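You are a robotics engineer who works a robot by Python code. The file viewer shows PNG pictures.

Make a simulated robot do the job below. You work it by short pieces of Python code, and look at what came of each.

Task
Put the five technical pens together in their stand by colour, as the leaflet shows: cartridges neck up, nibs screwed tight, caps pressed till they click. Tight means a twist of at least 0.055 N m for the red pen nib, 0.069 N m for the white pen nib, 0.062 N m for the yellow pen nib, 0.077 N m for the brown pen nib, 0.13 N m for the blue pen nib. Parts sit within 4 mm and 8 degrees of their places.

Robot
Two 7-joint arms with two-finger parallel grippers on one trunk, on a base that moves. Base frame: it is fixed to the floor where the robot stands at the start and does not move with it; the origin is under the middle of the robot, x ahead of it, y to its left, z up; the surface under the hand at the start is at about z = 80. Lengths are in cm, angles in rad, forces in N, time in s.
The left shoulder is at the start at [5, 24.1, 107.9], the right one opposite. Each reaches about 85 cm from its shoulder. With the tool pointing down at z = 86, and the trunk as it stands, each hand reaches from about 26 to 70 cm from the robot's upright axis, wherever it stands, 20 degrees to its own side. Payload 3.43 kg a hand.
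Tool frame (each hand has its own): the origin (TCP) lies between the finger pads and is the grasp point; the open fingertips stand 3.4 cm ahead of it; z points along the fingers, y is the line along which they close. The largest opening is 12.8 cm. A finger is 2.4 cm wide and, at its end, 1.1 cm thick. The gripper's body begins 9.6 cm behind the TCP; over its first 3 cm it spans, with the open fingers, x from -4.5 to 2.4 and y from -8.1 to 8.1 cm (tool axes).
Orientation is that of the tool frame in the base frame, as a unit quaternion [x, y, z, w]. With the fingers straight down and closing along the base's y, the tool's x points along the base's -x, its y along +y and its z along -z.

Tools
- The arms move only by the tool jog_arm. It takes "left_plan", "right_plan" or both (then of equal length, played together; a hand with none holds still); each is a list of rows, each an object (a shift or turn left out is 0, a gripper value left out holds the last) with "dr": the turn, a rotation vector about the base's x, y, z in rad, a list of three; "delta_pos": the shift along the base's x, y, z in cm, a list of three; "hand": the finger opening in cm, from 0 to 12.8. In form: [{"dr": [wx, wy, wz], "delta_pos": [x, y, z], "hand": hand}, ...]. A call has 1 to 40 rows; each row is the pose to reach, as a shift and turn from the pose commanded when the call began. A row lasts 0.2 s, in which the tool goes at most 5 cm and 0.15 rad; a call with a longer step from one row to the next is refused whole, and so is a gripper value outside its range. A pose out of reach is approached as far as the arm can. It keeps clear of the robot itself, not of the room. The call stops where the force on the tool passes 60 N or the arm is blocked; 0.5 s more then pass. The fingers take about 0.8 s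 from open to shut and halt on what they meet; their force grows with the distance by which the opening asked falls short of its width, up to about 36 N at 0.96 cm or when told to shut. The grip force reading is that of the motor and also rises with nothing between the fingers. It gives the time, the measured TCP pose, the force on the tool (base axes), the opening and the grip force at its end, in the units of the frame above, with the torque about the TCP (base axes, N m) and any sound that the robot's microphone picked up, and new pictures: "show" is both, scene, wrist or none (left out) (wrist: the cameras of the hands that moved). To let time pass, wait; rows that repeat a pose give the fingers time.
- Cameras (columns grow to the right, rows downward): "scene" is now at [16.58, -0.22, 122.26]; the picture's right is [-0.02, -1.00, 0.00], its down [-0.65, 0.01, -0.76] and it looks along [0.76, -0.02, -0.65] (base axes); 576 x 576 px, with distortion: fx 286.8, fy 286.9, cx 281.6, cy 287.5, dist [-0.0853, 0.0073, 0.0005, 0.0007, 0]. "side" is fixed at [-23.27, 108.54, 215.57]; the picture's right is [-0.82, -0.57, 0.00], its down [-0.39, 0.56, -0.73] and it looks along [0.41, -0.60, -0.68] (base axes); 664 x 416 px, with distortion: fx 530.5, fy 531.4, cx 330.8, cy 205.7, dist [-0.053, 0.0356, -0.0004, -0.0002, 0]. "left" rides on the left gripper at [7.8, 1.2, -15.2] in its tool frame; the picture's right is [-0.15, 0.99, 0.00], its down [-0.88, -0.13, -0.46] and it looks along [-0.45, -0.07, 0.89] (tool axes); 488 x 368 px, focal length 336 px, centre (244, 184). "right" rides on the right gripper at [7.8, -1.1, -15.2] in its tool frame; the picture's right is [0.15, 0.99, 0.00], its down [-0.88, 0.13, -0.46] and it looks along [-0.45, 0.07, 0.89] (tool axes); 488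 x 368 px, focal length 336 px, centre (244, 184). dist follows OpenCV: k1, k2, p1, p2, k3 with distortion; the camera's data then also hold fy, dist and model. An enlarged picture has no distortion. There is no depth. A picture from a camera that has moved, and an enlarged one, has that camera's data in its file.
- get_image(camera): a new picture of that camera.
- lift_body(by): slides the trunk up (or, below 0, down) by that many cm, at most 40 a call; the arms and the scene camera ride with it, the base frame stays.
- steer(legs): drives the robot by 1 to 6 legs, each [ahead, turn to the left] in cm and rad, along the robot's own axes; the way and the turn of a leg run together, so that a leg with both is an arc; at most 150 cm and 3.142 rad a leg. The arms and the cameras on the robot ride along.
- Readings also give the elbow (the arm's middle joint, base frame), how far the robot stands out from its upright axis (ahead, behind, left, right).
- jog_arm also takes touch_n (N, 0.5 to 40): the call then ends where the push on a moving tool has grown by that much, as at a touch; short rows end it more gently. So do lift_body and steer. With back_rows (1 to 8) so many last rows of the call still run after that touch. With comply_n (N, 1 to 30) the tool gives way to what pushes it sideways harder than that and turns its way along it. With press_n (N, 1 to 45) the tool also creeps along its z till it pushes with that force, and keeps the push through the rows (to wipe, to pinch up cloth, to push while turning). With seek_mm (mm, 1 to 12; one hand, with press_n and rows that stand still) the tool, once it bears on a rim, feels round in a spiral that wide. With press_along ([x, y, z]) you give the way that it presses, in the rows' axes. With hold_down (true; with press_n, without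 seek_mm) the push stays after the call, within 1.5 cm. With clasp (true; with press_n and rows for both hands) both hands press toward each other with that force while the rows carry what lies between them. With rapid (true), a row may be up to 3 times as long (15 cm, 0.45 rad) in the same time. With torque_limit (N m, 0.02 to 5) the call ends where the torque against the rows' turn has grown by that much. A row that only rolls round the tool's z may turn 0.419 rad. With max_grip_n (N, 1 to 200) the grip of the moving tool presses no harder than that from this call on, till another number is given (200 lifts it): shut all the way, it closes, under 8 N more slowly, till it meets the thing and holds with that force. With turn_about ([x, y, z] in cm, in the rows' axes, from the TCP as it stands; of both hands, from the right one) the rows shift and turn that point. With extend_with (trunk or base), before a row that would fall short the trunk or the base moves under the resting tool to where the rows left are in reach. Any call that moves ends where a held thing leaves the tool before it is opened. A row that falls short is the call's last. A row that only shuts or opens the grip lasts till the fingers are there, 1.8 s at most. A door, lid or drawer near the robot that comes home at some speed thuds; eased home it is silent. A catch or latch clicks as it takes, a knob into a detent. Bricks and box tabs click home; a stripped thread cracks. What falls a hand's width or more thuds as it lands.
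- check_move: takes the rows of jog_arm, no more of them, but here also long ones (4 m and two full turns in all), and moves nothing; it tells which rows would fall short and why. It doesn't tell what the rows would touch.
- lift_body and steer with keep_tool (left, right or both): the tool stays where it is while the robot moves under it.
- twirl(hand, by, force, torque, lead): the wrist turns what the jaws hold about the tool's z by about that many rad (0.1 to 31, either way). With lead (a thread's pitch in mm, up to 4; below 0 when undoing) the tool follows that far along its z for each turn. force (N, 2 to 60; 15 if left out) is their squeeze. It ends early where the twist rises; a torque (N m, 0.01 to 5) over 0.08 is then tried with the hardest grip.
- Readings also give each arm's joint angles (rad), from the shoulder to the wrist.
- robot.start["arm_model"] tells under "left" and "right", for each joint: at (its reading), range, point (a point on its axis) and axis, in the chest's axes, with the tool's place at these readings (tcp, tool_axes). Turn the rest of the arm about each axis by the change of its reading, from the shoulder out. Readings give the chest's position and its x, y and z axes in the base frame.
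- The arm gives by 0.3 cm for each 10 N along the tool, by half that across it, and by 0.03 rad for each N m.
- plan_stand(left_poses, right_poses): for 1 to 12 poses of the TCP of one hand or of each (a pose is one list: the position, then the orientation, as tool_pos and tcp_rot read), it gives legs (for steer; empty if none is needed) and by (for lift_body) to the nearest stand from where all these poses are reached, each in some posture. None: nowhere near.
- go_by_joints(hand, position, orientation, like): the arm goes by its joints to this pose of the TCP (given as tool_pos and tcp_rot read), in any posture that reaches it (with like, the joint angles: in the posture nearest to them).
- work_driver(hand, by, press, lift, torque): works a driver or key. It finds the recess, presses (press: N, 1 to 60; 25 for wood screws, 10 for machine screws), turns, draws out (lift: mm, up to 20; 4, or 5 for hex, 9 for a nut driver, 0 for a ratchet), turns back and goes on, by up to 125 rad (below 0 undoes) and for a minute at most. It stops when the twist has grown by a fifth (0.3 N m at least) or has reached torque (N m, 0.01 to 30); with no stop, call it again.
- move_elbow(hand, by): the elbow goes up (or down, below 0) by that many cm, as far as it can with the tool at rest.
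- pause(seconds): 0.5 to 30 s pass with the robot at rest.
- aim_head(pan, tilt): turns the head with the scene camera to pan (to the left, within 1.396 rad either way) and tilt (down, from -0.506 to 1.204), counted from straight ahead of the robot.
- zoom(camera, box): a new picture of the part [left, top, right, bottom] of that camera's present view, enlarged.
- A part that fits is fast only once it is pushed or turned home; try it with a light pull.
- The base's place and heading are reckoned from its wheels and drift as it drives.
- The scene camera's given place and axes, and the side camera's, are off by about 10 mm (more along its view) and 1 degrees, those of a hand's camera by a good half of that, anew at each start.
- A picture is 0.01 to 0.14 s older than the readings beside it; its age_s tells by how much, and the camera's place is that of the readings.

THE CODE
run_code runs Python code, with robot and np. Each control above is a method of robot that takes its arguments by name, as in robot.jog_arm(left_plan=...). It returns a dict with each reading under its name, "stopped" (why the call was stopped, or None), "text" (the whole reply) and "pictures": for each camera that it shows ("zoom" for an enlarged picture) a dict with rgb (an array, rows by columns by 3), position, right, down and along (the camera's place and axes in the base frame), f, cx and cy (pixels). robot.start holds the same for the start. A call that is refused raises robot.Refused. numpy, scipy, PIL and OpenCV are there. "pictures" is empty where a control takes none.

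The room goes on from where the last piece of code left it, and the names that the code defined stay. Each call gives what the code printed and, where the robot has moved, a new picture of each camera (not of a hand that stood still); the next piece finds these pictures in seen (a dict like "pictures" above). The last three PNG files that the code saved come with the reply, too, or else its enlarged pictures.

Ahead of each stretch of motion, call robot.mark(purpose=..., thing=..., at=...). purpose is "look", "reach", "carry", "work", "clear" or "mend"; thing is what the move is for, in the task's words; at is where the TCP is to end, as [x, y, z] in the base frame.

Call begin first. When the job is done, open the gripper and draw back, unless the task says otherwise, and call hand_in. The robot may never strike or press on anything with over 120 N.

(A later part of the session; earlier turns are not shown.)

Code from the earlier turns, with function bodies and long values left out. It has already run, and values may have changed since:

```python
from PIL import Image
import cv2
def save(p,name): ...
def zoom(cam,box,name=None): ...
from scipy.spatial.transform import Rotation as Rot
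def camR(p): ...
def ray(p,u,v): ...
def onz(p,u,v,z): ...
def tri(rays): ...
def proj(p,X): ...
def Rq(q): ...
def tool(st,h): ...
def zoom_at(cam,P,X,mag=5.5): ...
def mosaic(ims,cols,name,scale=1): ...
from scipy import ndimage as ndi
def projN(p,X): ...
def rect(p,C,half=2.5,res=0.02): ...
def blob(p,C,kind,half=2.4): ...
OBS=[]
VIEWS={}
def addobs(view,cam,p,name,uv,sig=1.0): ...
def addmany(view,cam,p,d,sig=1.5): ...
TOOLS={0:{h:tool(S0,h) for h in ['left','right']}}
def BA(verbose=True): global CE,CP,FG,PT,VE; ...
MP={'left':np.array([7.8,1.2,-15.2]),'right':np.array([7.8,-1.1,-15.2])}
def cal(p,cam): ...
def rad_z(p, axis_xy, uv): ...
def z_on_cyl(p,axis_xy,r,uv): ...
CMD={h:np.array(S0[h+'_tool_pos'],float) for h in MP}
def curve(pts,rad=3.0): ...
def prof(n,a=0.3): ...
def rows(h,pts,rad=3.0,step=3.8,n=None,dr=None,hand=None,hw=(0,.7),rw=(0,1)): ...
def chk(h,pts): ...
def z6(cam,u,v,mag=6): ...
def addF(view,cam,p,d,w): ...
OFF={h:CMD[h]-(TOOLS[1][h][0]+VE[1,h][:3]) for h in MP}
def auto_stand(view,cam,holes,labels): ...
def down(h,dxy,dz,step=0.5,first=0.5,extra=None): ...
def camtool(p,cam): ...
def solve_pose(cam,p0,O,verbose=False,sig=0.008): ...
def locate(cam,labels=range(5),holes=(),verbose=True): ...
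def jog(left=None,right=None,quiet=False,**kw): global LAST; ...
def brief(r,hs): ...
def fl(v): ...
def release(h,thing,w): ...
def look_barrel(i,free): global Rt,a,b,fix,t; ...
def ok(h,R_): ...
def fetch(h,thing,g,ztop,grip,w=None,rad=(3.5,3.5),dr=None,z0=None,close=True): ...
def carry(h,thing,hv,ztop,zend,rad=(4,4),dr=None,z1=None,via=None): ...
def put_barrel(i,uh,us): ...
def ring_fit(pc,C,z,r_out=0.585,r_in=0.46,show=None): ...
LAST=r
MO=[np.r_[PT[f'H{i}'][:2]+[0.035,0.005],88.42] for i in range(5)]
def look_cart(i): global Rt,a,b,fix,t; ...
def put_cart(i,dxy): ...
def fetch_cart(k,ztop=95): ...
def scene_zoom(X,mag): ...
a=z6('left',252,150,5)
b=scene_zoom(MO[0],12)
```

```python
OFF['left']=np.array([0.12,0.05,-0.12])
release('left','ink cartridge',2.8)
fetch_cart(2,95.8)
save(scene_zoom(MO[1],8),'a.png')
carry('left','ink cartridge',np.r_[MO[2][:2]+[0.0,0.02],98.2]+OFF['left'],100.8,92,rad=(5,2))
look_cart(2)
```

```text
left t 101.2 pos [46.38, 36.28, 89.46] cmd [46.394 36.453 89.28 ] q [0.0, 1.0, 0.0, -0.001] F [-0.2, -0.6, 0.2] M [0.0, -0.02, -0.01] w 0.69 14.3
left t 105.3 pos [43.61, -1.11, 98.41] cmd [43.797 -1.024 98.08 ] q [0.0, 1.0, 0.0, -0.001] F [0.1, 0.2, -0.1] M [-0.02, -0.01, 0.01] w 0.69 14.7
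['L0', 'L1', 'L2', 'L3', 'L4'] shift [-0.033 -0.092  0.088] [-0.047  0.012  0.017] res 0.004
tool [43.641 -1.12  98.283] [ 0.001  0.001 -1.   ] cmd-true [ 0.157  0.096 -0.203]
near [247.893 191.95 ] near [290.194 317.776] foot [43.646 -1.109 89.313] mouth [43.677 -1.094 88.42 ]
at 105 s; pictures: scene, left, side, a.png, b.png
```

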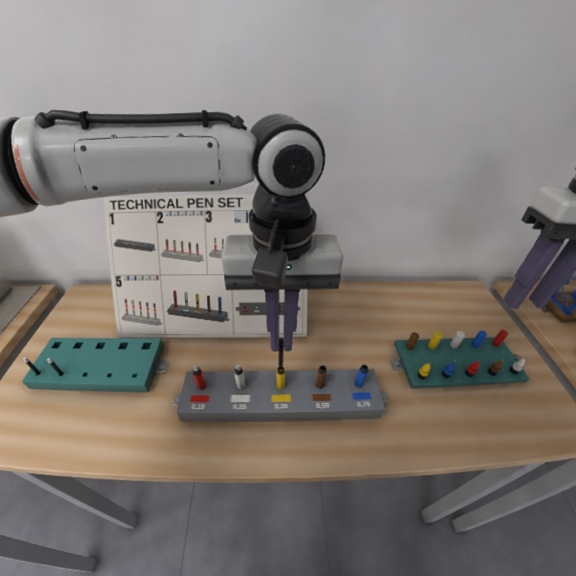

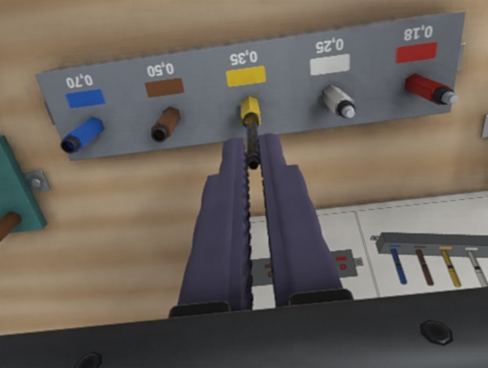

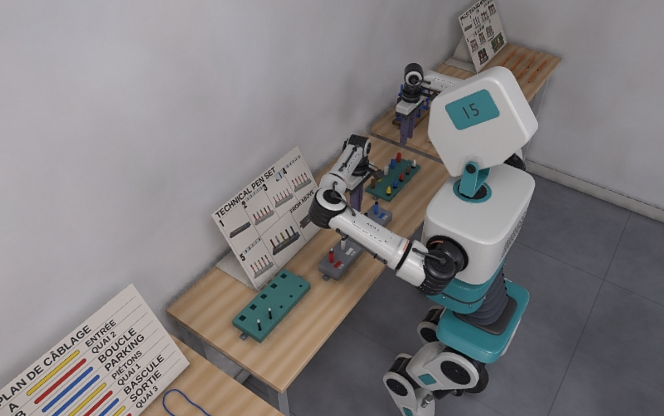

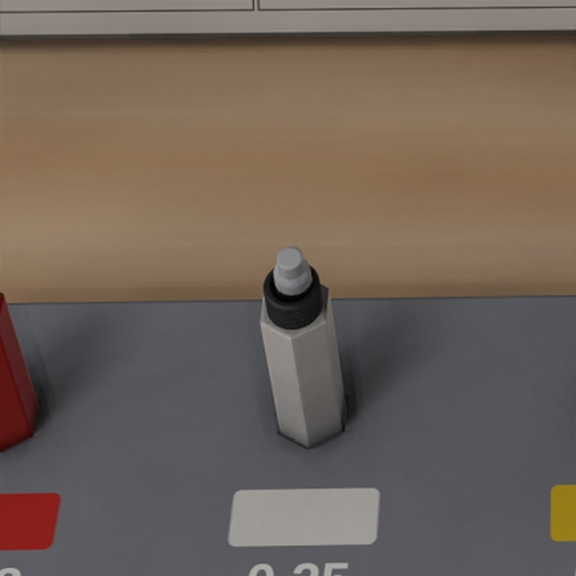

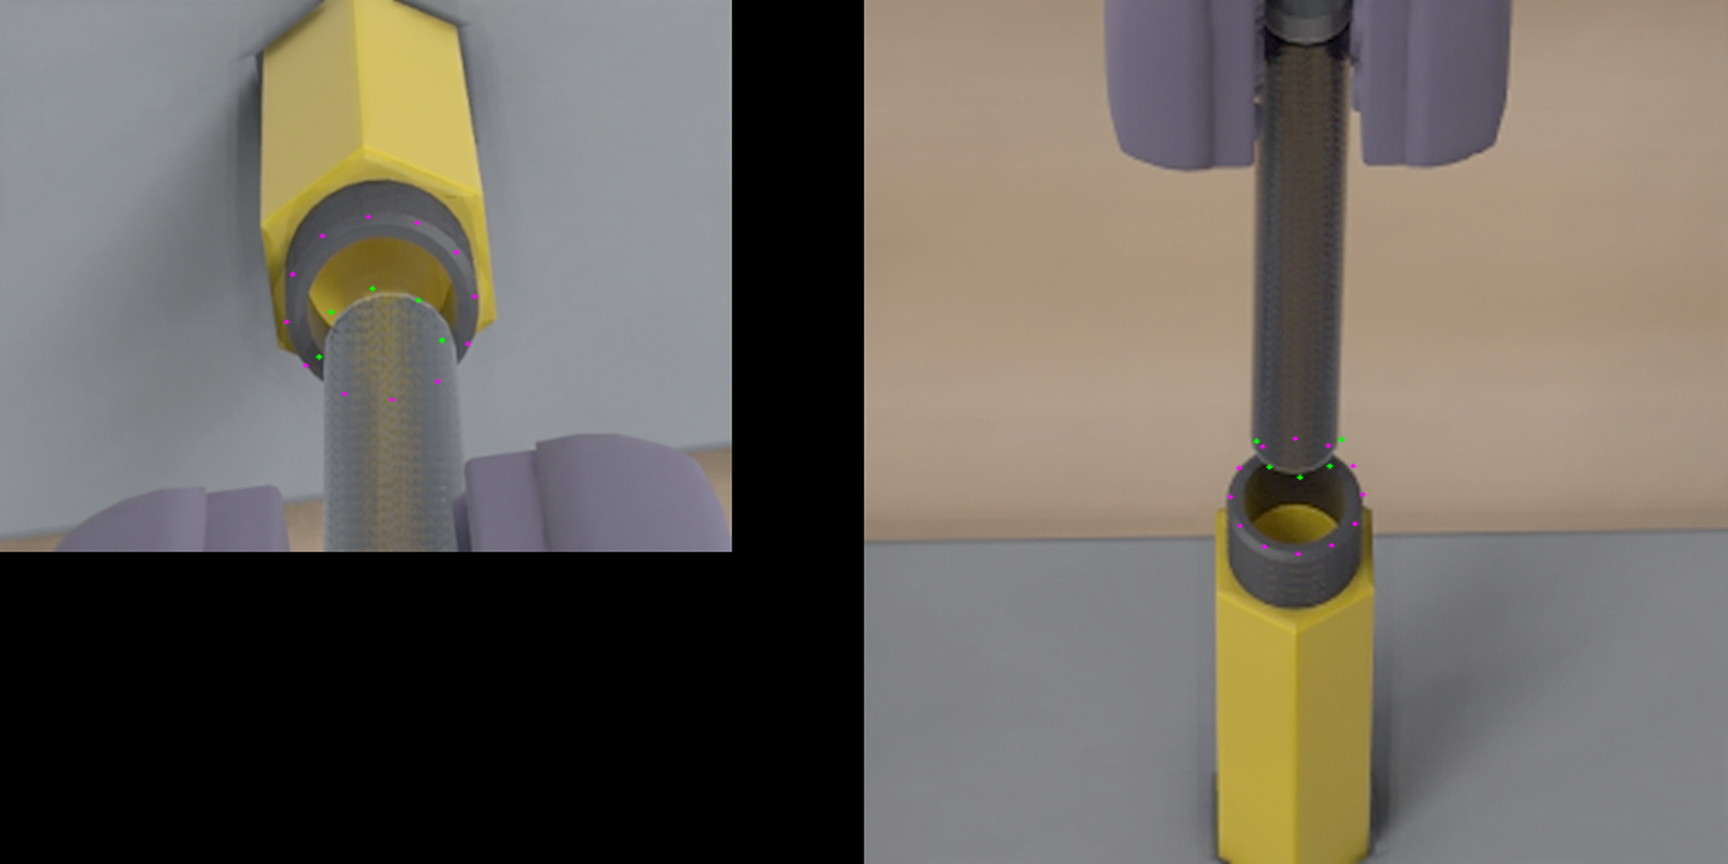

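```python
r=put_cart(2,(0.03,-0.03));assert not r['stopped'] and abs(r['left_wrist_force'][2])<2
im1=np.array(Image.open('b.png'));save(im1,'a.png')
OFF['left']=np.array([0.14,0.05,-0.14])
release('left','ink cartridge',2.8)
fetch_cart(3,95.8)
save(scene_zoom(MO[2],8),'c.png')
carry('left','ink cartridge',np.r_[MO[3][:2]+[0.02,0.03],98.2]+OFF['left'],100.8,92,rad=(5,2))
look_cart(3)
```

```text
left t 108.4 pos [43.62, -1.16, 92.06] cmd [43.827 -1.054 91.847] q [0.0, 1.0, 0.0, -0.001] F [0.3, 0.0, 0.1] M [0.02, -0.01, 0.02] w 0.69 14.7
['L0', 'L1', 'L2', 'L3', 'L4'] shift [ 0.05  -0.009 -0.072] [-0.029 -0.01  -0.04 ] res 0.008
tool [43.631 -1.156 92.031]
left t 115.1 pos [46.32, 41.22, 89.46] cmd [46.436 41.453 89.26 ] q [0.0, 1.0, 0.001, 0.0] F [-0.8, -0.3, 0.0] M [-0.01, -0.02, -0.01] w 0.7 11.6
left t 120.2 pos [43.67, -8.11, 98.27] cmd [43.808 -8.039 98.06 ] q [0.0, 1.0, 0.0, -0.001] F [0.0, -0.3, 0.2] M [-0.01, 0.02, 0.0] w 0.71 9.5
['L1', 'L2', 'L3', 'L4'] shift [ 0.072 -0.012  0.008] [ 0.01  -0.017  0.073] res 0.002
tool [43.725 -8.174 98.23 ] [-0.001  0.001 -1.   ] cmd-true [ 0.083  0.135 -0.17 ]
near [247.893 191.95 ] near [291.262 312.608] foot [43.717 -8.165 89.26 ] mouth [43.648 -8.119 88.42 ]
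at 120 s; pictures: scene, left, side, a.png, c.png, b.png
```

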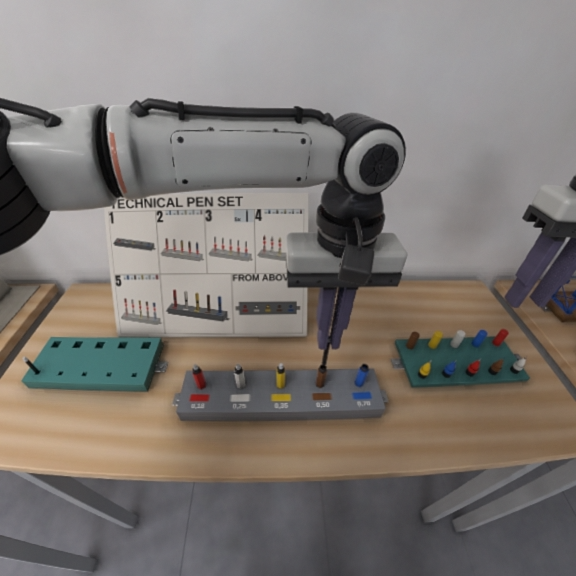

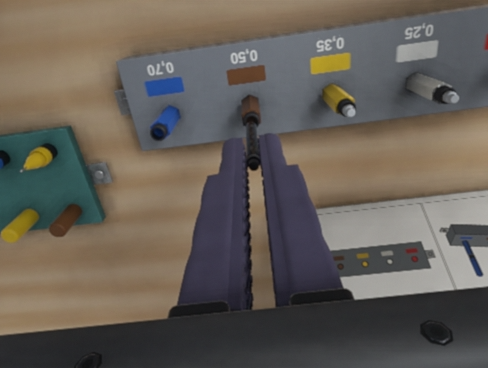

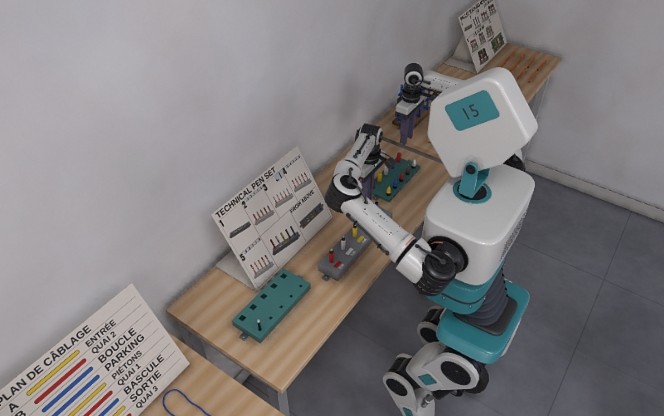

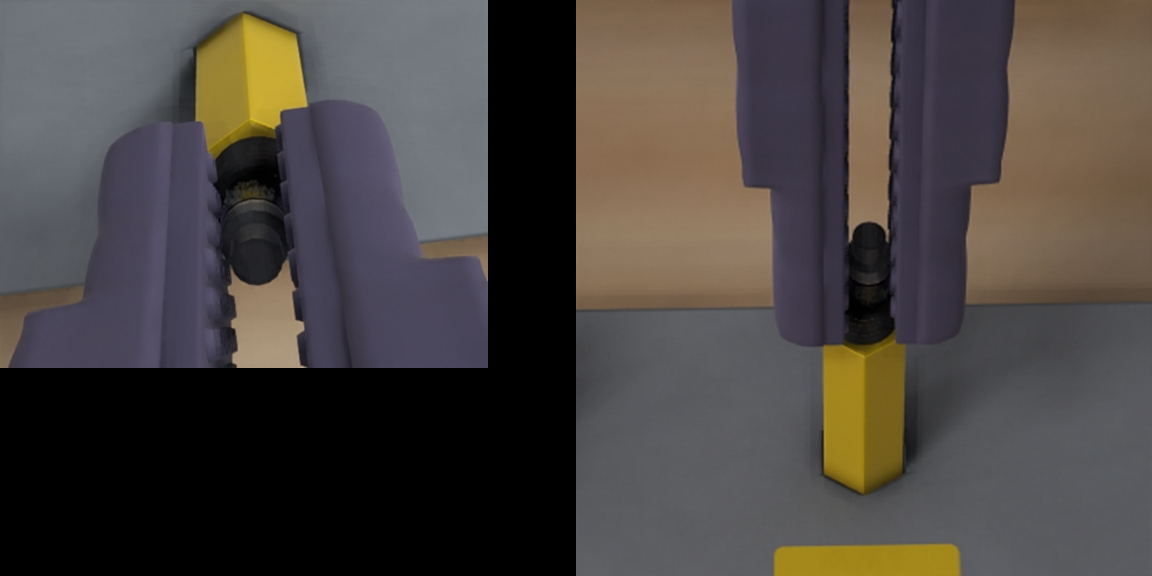

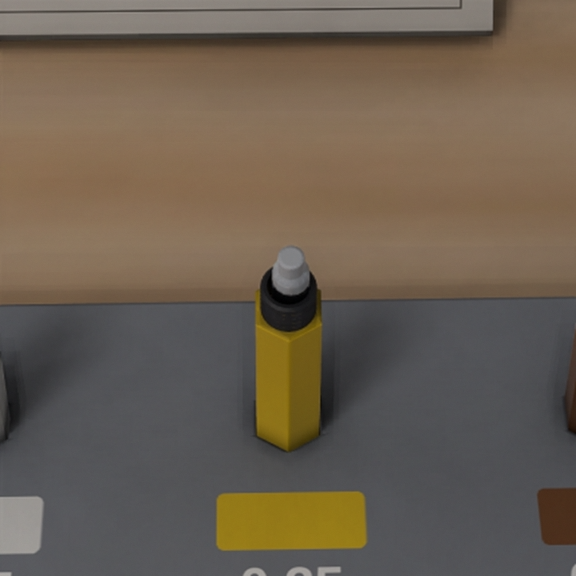

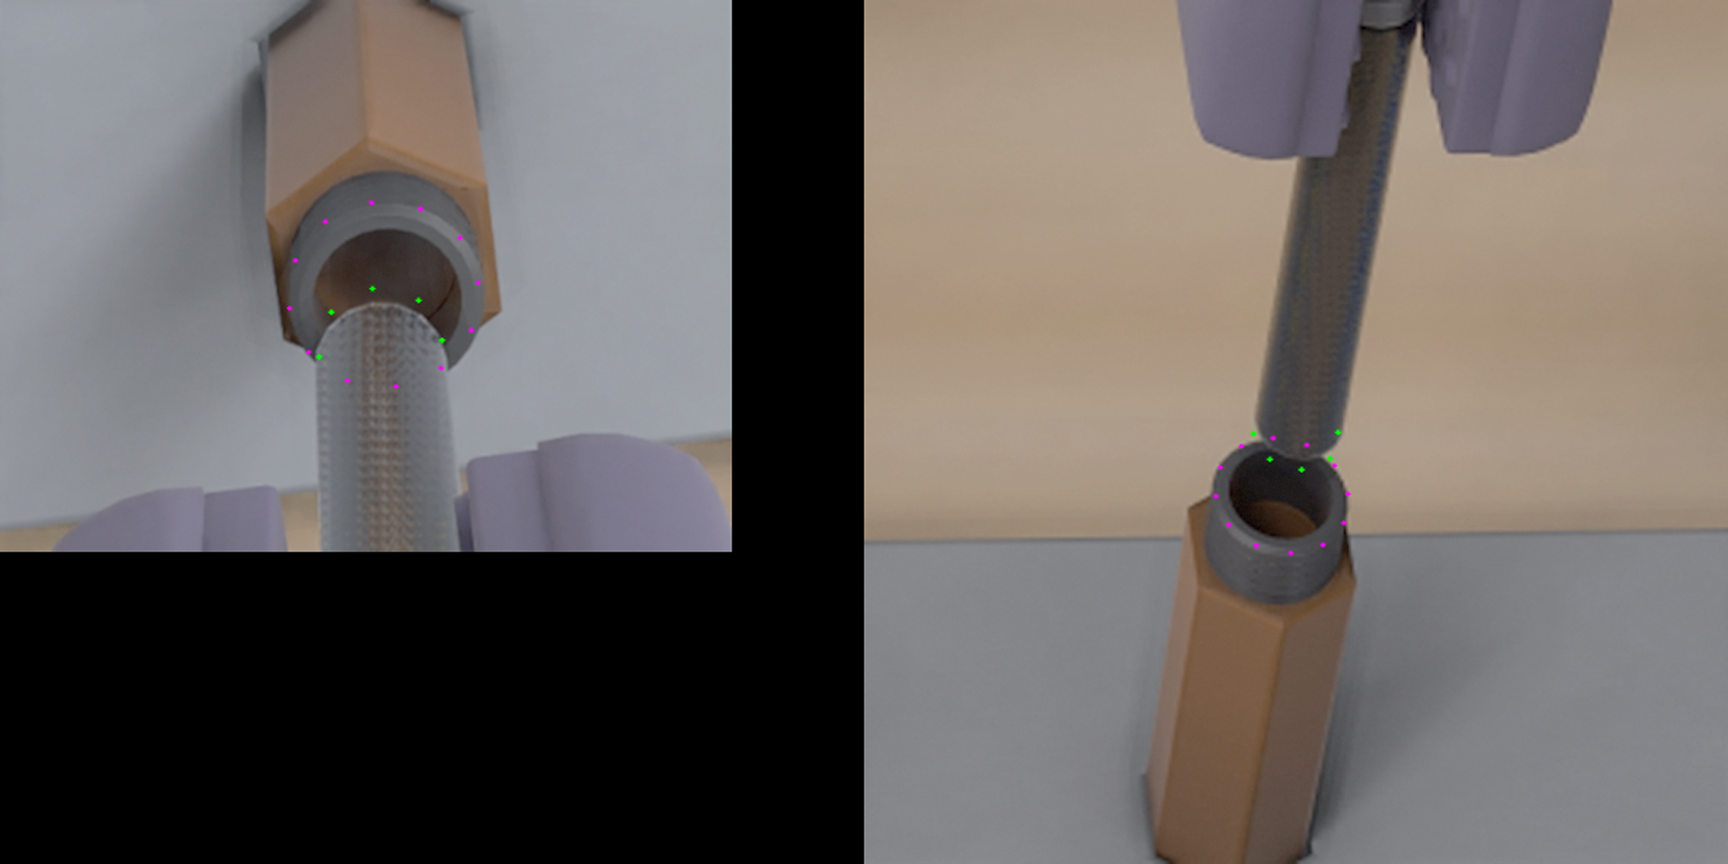

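```python
r=put_cart(3,(-0.09,0.05));assert not r['stopped'] and abs(r['left_wrist_force'][2])<2
im1=np.array(Image.open('b.png'));save(im1,'a.png')
OFF['left']=np.array([0.15,0.09,-0.15])
release('left','ink cartridge',2.8)
fetch_cart(4,95.8)
save(scene_zoom(MO[3],8),'c.png')
carry('left','ink cartridge',np.r_[MO[4][:2]+[-0.02,0.03],98.2]+OFF['left'],101,92,rad=(5,2),z1=100.3)
look_cart(4)
```

```text
left t 123.3 pos [43.57, -8.1, 92.09] cmd [43.718 -7.989 91.88 ] q [0.0, 1.0, 0.001, -0.001] F [0.3, 1.0, -0.4] M [0.0, -0.01, -0.01] w 0.71 9.3
['L1', 'L2', 'L3', 'L4'] shift [-0.013  0.046 -0.032] [0.096 0.    0.014] res 0.003
tool [43.675 -8.136 91.98 ]
left t 130.8 pos [46.36, 46.44, 89.51] cmd [46.468 46.493 89.25 ] q [0.0, 1.0, 0.001, -0.001] F [-0.1, 0.0, -0.6] M [-0.01, 0.04, 0.01] w 0.73 11.8
left t 137.0 pos [43.66, -15.1, 98.29] cmd [ 43.745 -15.024  98.05 ] q [0.0, 1.0, 0.001, -0.001] F [-0.4, -0.6, 0.5] M [0.02, -0.02, 0.0] w 0.73 11.8
['L2', 'L3', 'L4'] shift [ 0.081 -0.116  0.039] [-0.011 -0.018 -0.049] res 0.001
tool [ 43.629 -15.144  98.265] [-0.003  0.003 -1.   ] cmd-true [ 0.116  0.119 -0.215]
near [247.893 191.95 ] near [288.064 315.375] foot [ 43.606 -15.12   89.295] mouth [ 43.615 -15.144  88.42 ]
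at 137 s; pictures: scene, left, side, a.png, c.png, b.png
```

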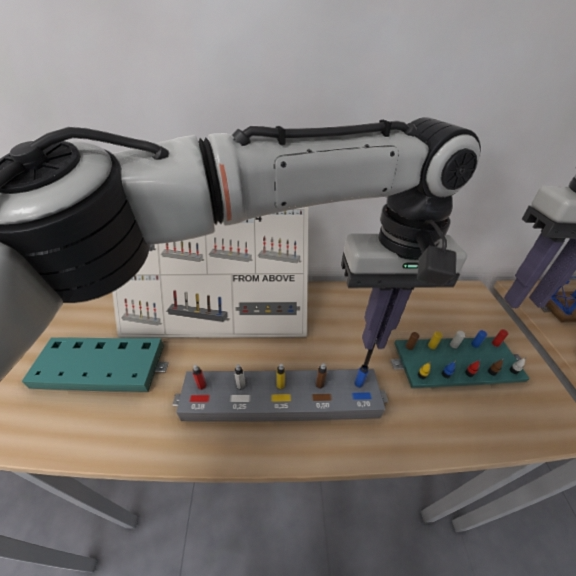

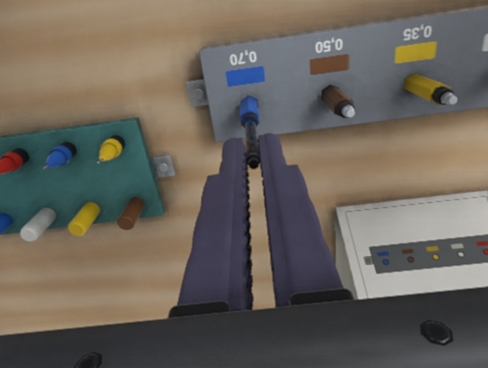

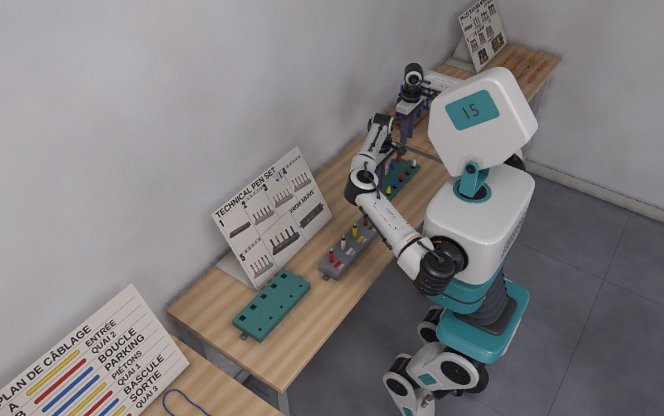

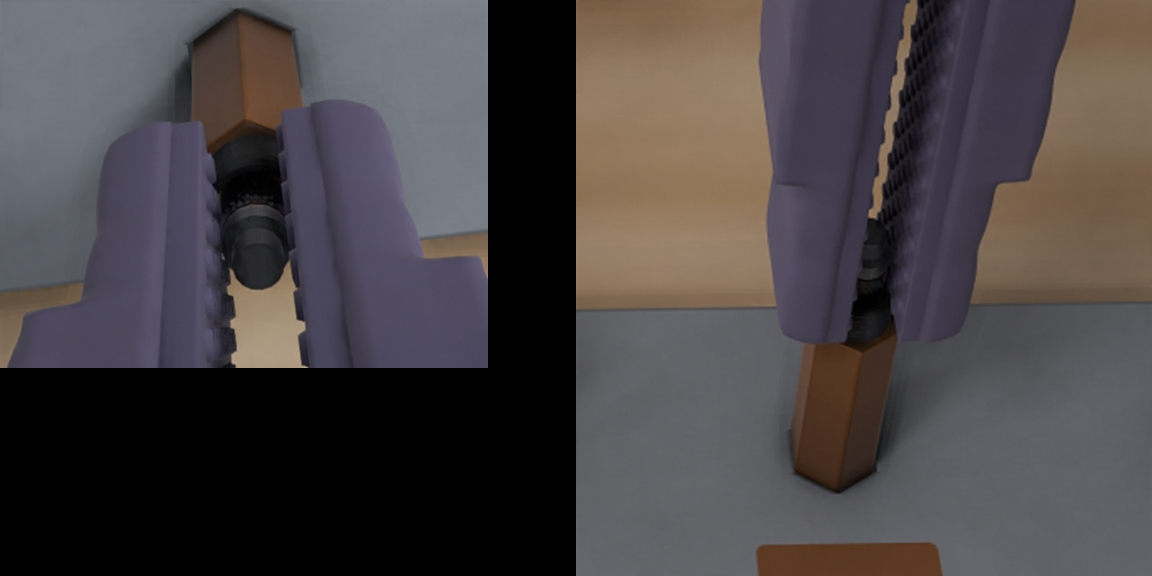

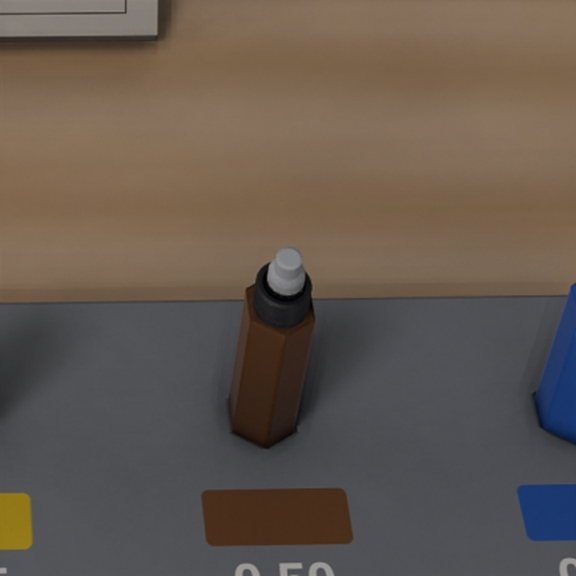

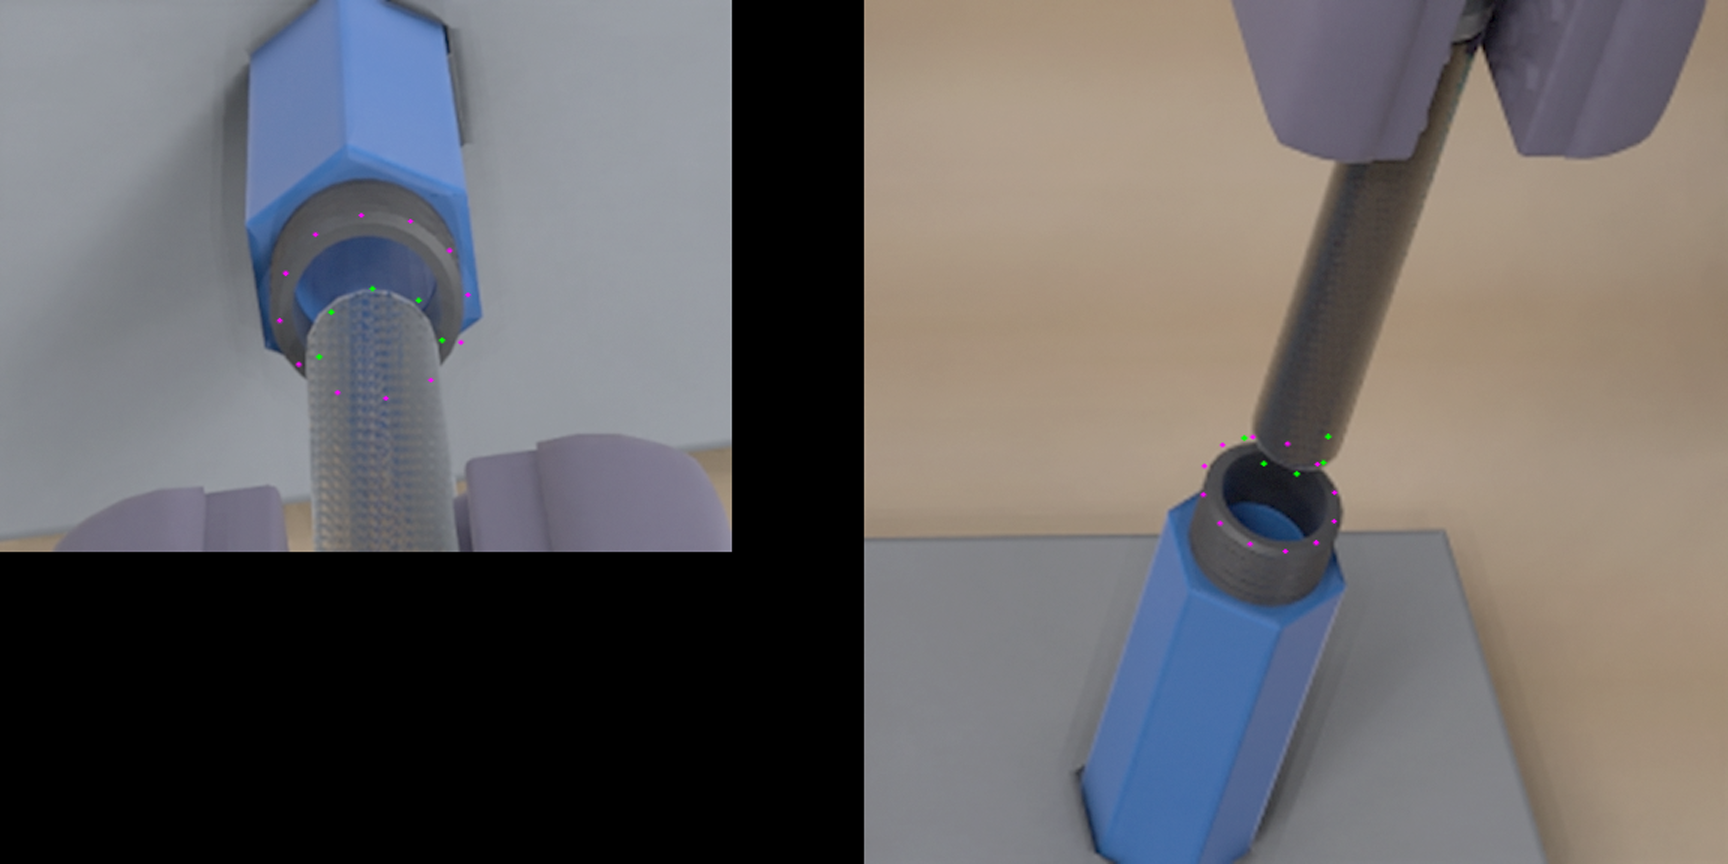

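```python
r=put_cart(4,(0.03,-0.02))
print(r['right_joint angles'],r['right_tool_pos'])
```

```text
left t 140.1 pos [43.64, -15.08, 91.89] cmd [ 43.775 -15.044  91.835] q [0.0, 1.0, 0.001, -0.001] F [0.4, -0.4, -0.2] M [0.01, -0.03, 0.03] w 0.73 12.3
['L2', 'L3', 'L4'] shift [ 0.04  -0.057 -0.086] [-0.157 -0.009 -0.141] res 0.021
tool [ 43.661 -15.172  91.875]
[1.888, 1.115, -1.595, 1.6, -1.419, 1.826, -2.641] [46.03, -38.84, 103.97]
at 140 s; pictures: scene, left, side, b.png
```

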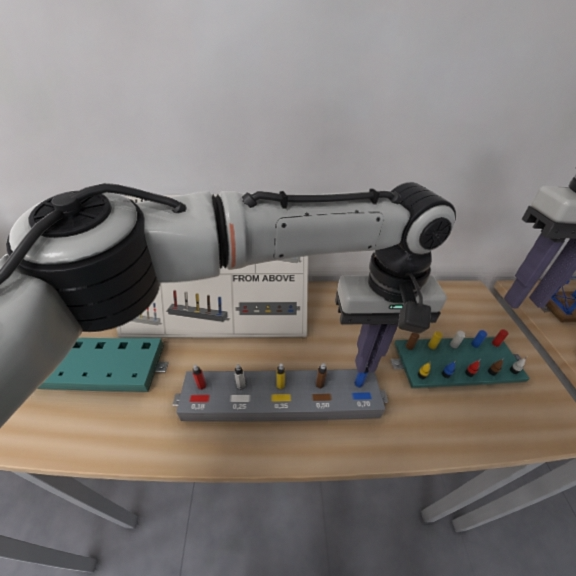

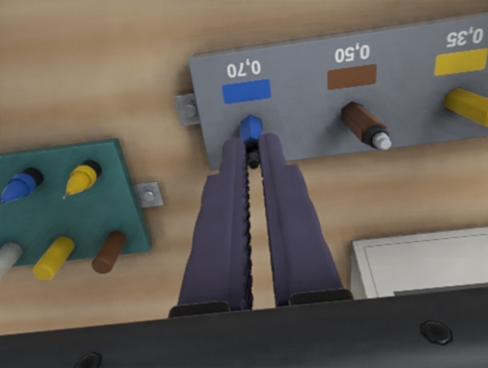

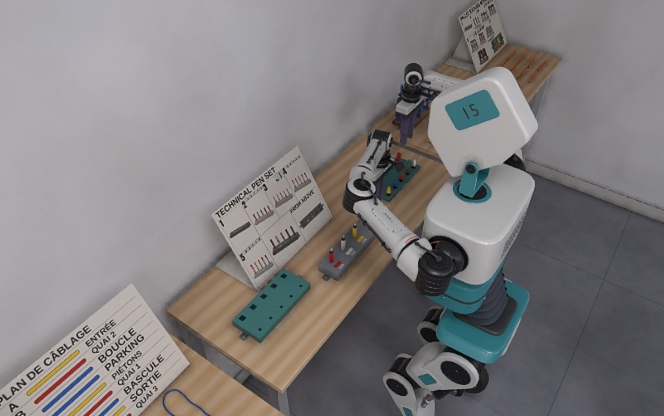

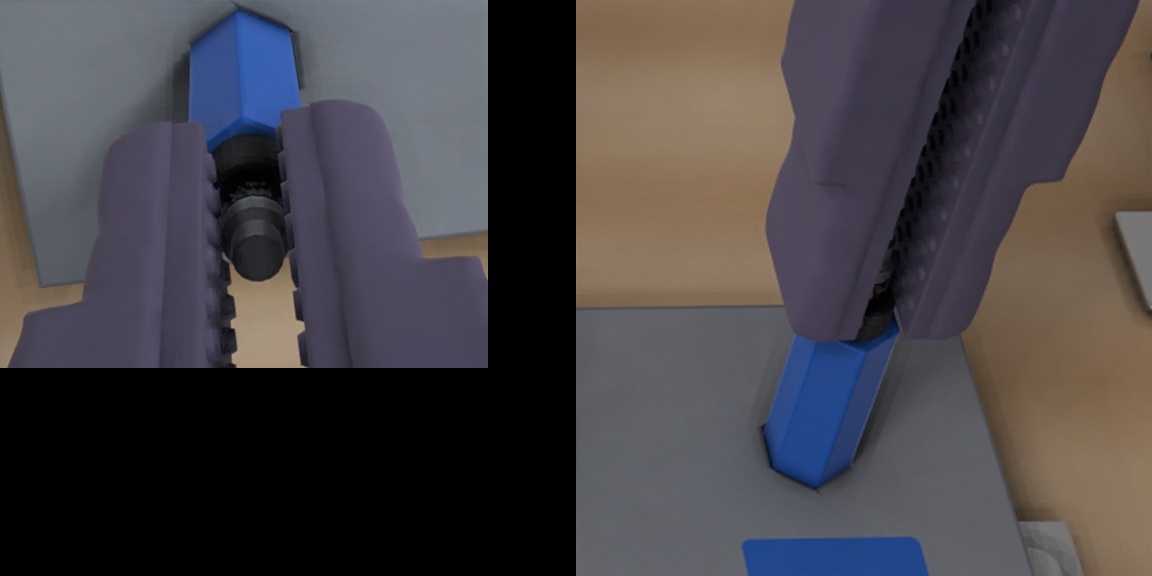

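```python
release('left','ink cartridge',2.8)
OFF['right']=np.array([0.05,-0.1,0.1]);YAW={'right':0.0}
c=CMD['left'].copy();g=np.r_[PT['N2'][:2],90.2]+OFF['right']
RL=rows('left',[[c[0],c[1],98],[41,43,102]],rad=4,n=22)
RR=rows('right',[g],n=12);RR=[{'delta_pos':[0,0,0]}]*10+RR
print(robot.check_move(left_plan=RL,right_plan=RR)['text'])
robot.mark(purpose='reach',thing='red pen nib',at=fl(g-[0,0,5.3]))
r=jog(left=RL,right=RR)
TOOLS[6]={h:tool(LAST,h) for h in MP}
P=cal(robot.get_image(camera='right')['pictures']['right'],'right')
A6=[zoom_at('right',P,PT[f'N{i}']-[0,0,1.5],5) for i in range(5)]
ims=[]
for i,q in enumerate(A6):
    im=q['rgb'].copy();uv=proj(cal(q,'right'),PT[f'N{i}']);print(i,uv);cv2.circle(im,tuple(np.round(uv).astype(int)),1,(0,255,0),-1);ims.append(im)
mosaic(ims,3,'a.png');print(camtool(A6[0],'right')[0])
mosaic([scene_zoom(MO[i],14)['rgb'][100:476,138:438] for i in range(5)],5,'b.png')
```

```text
every row is in reach
left t 145.6 pos [40.78, 42.87, 102.25] cmd [ 41.  43. 102.] q [0.0, 1.0, 0.0, -0.001] F [-0.3, -0.5, -0.4] M [-0.04, 0.03, -0.01] w 2.81 0.0
right t 145.6 pos [45.79, -38.48, 90.09] cmd [ 45.995 -38.771  90.3  ] q [-0.001, 1.0, 0.001, -0.001] F [0.4, 1.0, -0.1] M [0.04, 0.0, 0.0] w 3.48 0.1
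0 [290.947 236.755]
1 [267.456 234.523]
2 [241.614 231.514]
3 [213.7   228.153]
4 [183.53  224.849]
[ 45.936 -38.338  90.05 ]
at 146 s; pictures: scene, right, left, side, a.png, b.png
```

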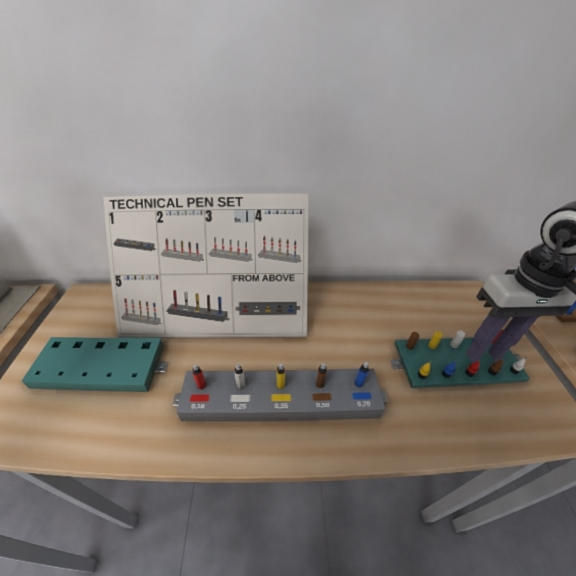

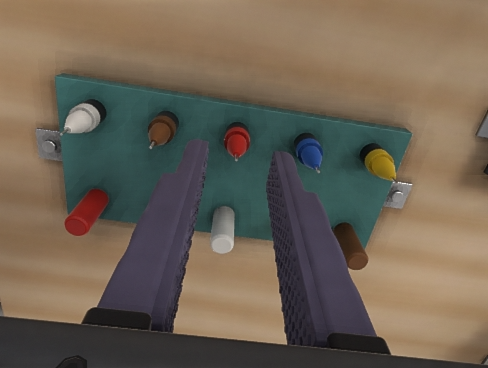

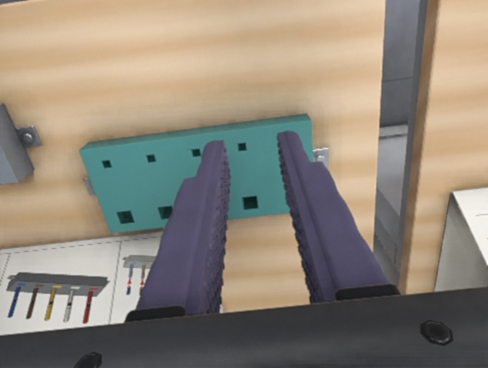

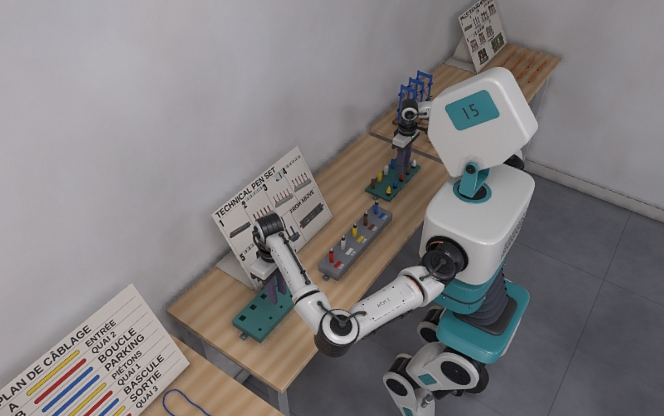

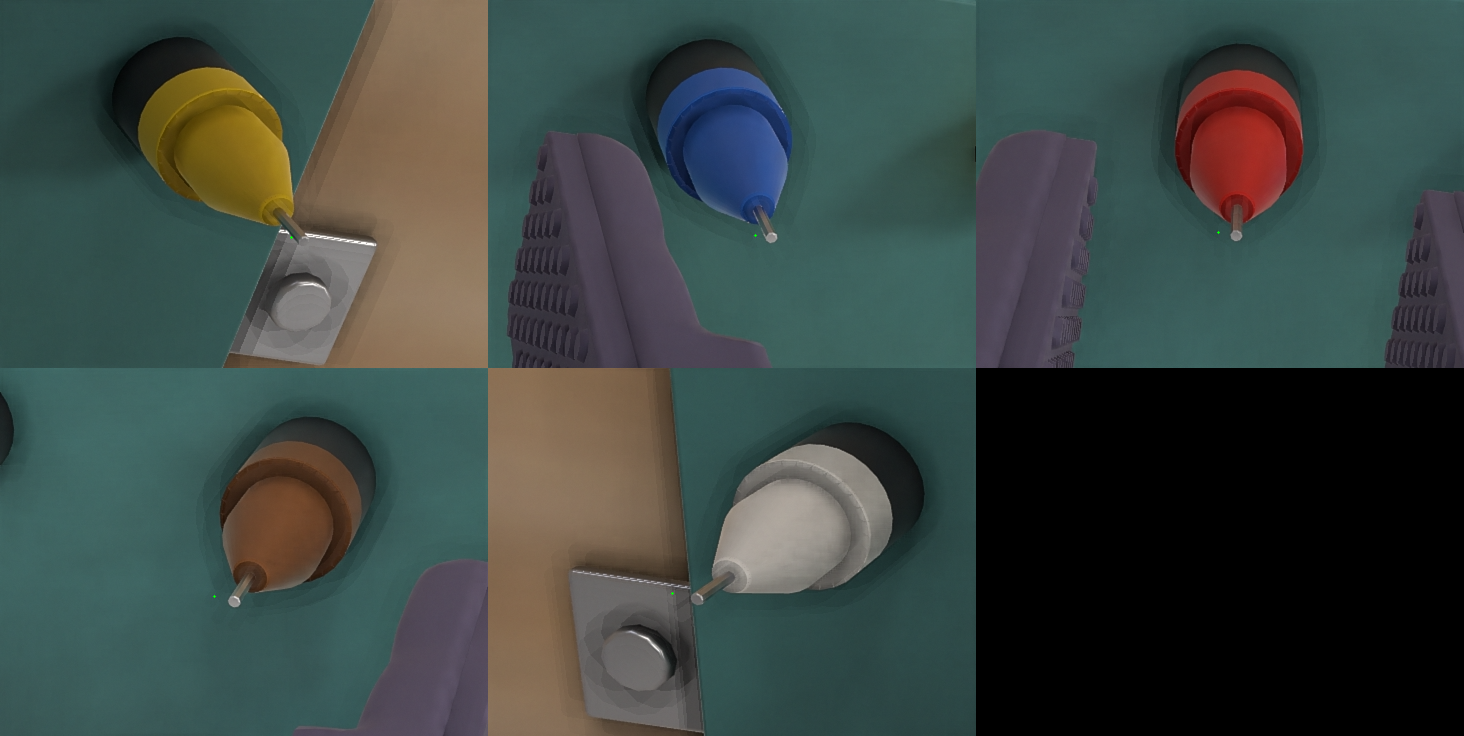

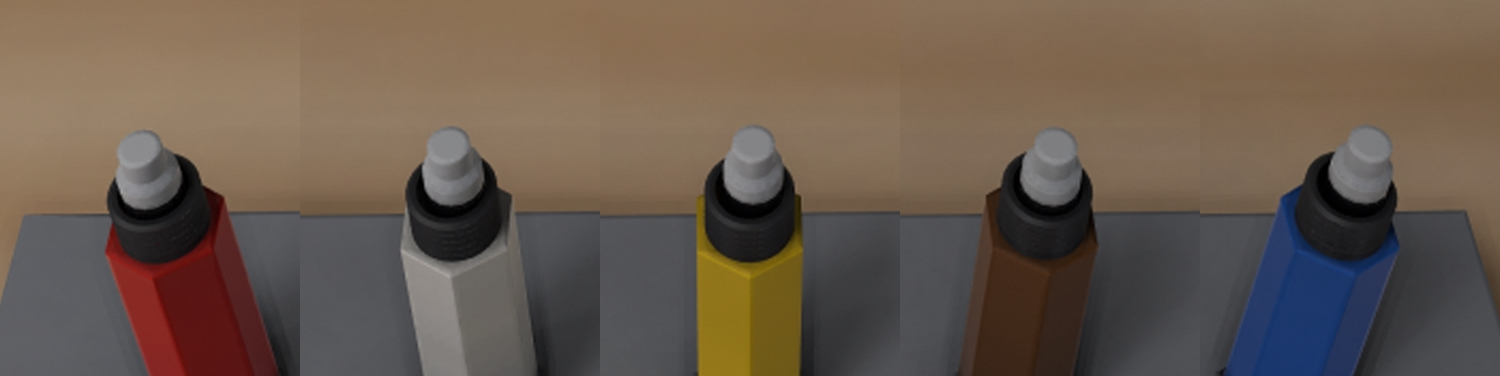

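```python
for i,uv in [(1,(283,237)),(2,(260,236)),(3,(234,233)),(4,(209,231))]: addobs(6,'right',A6[i],f'N{i}',uv,1.5)
addobs(6,'right',A6[0],'SR',(303,306),2)
addF(6,'right',A6[2],{'r-+':(121,143),'r++':(447,190)},3.4)
PTold={k:v.copy() for k,v in PT.items()};CEold={k:v.copy() for k,v in CE.items()}
OBS[:]=[o for o in OBS if o['view']!=4];VIEWS.pop((4,'left'),None)
BA(False)
for c in CE: print(c,CE[c][:3],np.degrees(CE[c][3:]))
print(FG,VE[6,'right'])
for n in ['H0','H4','L0','L4']+[f'N{i}' for i in range(5)]+[f'K{i}' for i in range(5)]: print(n,PT[n],PT[n]-PTold[n])
T6=camtool(A6[0],'right')[0]+VE[6,'right'][:3];R6=Rot.from_rotvec(VE[6,'right'][3:]).as_matrix()@camtool(A6[0],'right')[1]
print(T6,R6[:,2],'cmd-true',CMD['right']-T6,'nib in tool',R6.T@(PT['N2']-T6))
```

```text
scene [ 0.114 -0.299  0.046] [-0.018  0.251 -0.199]
side [-0.239 -0.398  0.293] [ 0.349 -0.258  0.116]
left [-0.612 -0.133  1.076] [-0.068  0.288 -0.426]
right [ 0.125 -0.628  1.183] [-0.349  0.66  -0.21 ]
[0.097 3.353 1.175] [-0.032 -0.155  0.064 -0.     0.001 -0.   ]
H0 [43.713 12.973 83.252] [0.005 0.016 0.006]
H4 [ 43.589 -15.113  83.252] [0.009 0.037 0.006]
L0 [41.262 12.966 83.267] [0.006 0.015 0.006]
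L4 [ 41.142 -15.13   83.265] [0.011 0.036 0.006]
N0 [ 45.991 -28.598  85.907] [ 0.01   0.051 -0.001]
N1 [ 45.979 -33.605  85.907] [ 0.002  0.058 -0.003]
N2 [ 45.957 -38.604  85.904] [0.011 0.067 0.   ]
N3 [ 45.917 -43.596  85.907] [ 0.014  0.066 -0.003]
N4 [ 45.891 -48.593  85.905] [ 0.016  0.087 -0.002]
K0 [ 52.972 -28.637  84.999] [0.004 0.055 0.001]
K1 [ 52.937 -33.631  84.999] [0.005 0.06  0.001]
K2 [ 52.953 -38.638  85.002] [0.006 0.066 0.   ]
K3 [ 52.856 -43.532  84.999] [0.005 0.075 0.001]
K4 [ 52.87  -48.595  84.988] [0.005 0.079 0.   ]
[ 45.904 -38.493  90.114] [-0.002  0.002 -1.   ] cmd-true [ 0.091 -0.278  0.186] nib in tool [-0.062 -0.118  4.21 ]
at 146 s; pictures: none, as the robot has not moved
```

```python
MO=[np.r_[PT[f'H{i}'][:2]+[0.035,0.005],88.42] for i in range(5)]
g=CMD['right']+np.r_[PT['N2'][:2]-T6[:2]+[0.01,0],84.95-T6[2]]
R_=rows('right',[[g[0],g[1],g[2]+3.5],g],rad=1,n=5);R_.append(dict(R_[-1],hand=0.0))
robot.mark(purpose='reach',thing='red pen nib',at=fl(g))
r=jog(right=R_,max_grip_n=15)
a=z6('right',240,175,4);b=scene_zoom(PT['N2']-[0,0,2.5],10);mosaic([a['rgb'],b['rgb']],2,'b.png')
print(r['right_joint angles'])
```

```text
right t 148.6 pos [46.05, -38.65, 85.14] cmd [ 46.058 -38.882  85.136] q [-0.001, 1.0, 0.001, -0.002] F [0.6, -0.2, -0.7] M [0.03, 0.0, -0.03] w 1.65 15.2
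[1.56, 1.15, -1.747, 1.665, -1.59, 1.386, -2.627]
at 149 s; pictures: scene, right, side, b.png
```

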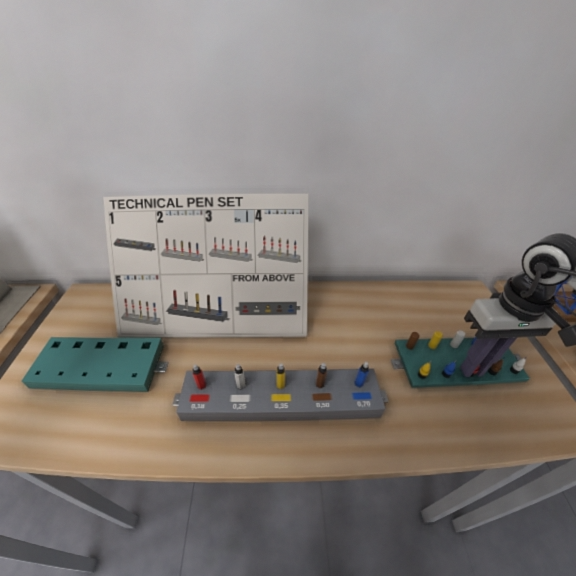

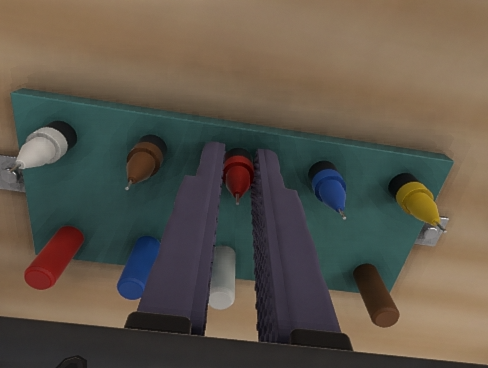

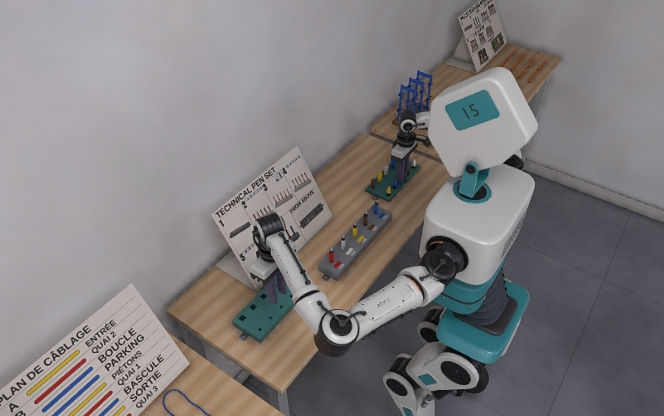

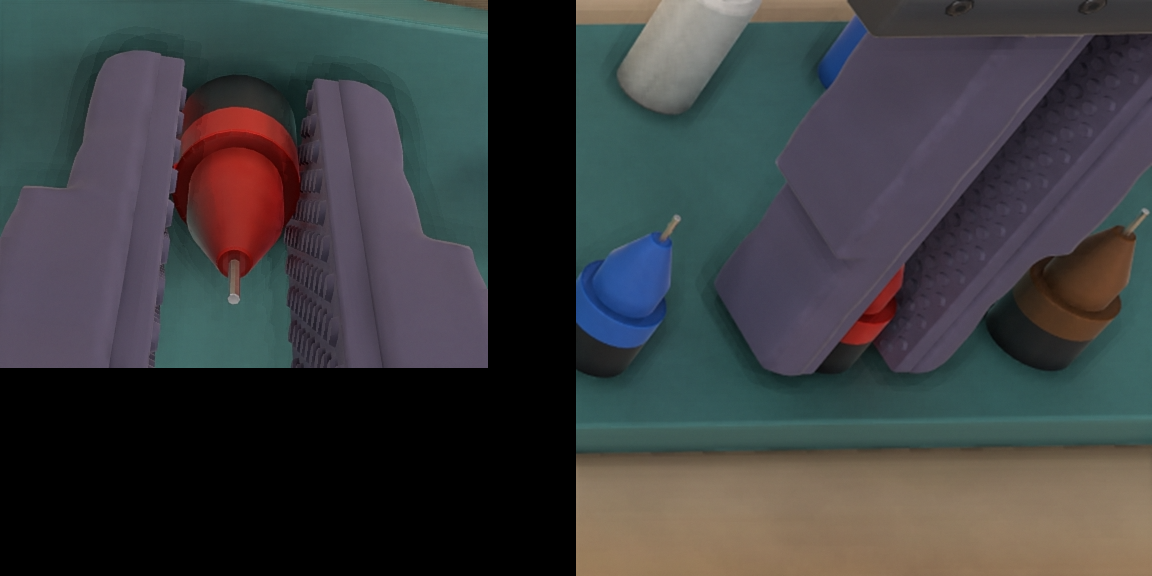

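```python
def tip_find(pc,X,sr=0.4,show=None):
    uv=proj(pc,X);s=pc['f']/np.linalg.norm(X-pc['position']);f=pc['rgb'].astype(float);g=f.min(2)
    d=ndi.gaussian_filter(g,0.045*s)-ndi.gaussian_filter(g,0.10*s)
    yy,xx=np.mgrid[:g.shape[0],:g.shape[1]];d[(xx-uv[0])**2+(yy-uv[1])**2>(sr*s)**2]=-99
    y,x=np.unravel_index(d.argmax(),d.shape)
    if show is not None:
        im=pc['rgb'].copy();cv2.circle(im,(int(x),int(y)),1,(0,255,0),-1);im=np.pad(im,((60,60),(60,60),(0,0)));show.append(im[y:y+120,x:x+120])
    return np.array([x,y],float)
def locate_tray(ids,show=None):
    p0=robot.get_image(camera='right')['pictures']['right'];P=cal(p0,'right');O=[]
    for i in ids:
        X=PT[f'N{i}'];u,v=proj(P,X)
        if not(12<u<476 and 12<v<300): continue
        pc=cal(zoom_at('right',P,X,6),'right');O.append((X,ray(pc,*tip_find(pc,X,show=show))[1],f'N{i}'))
    return solve_pose('right',p0,O,True,sig=0.015)
sh=[];t,Rt,fix=locate_tray([0,1,3,4],sh);mosaic(sh,5,'a.png',2)
X=onz(fix(a),234,299,85.905);nib=Rt.T@(X-t);print('tool',t,Rt[:,2],'cmd-true',CMD['right']-t,'tip',X,PT['N2'],'in tool',nib)
```

```text
['N0', 'N1', 'N3'] shift [-0.015 -0.152  0.01 ] [-0.014 -0.     0.01 ] res 0.007
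tool [ 45.965 -38.641  85.062] [-0.004  0.002 -1.   ] cmd-true [ 0.093 -0.241  0.074] tip [ 45.966 -38.656  85.905] [ 45.957 -38.604  85.904] in tool [ 0.002 -0.013 -0.843]
at 149 s; pictures: a.png
```

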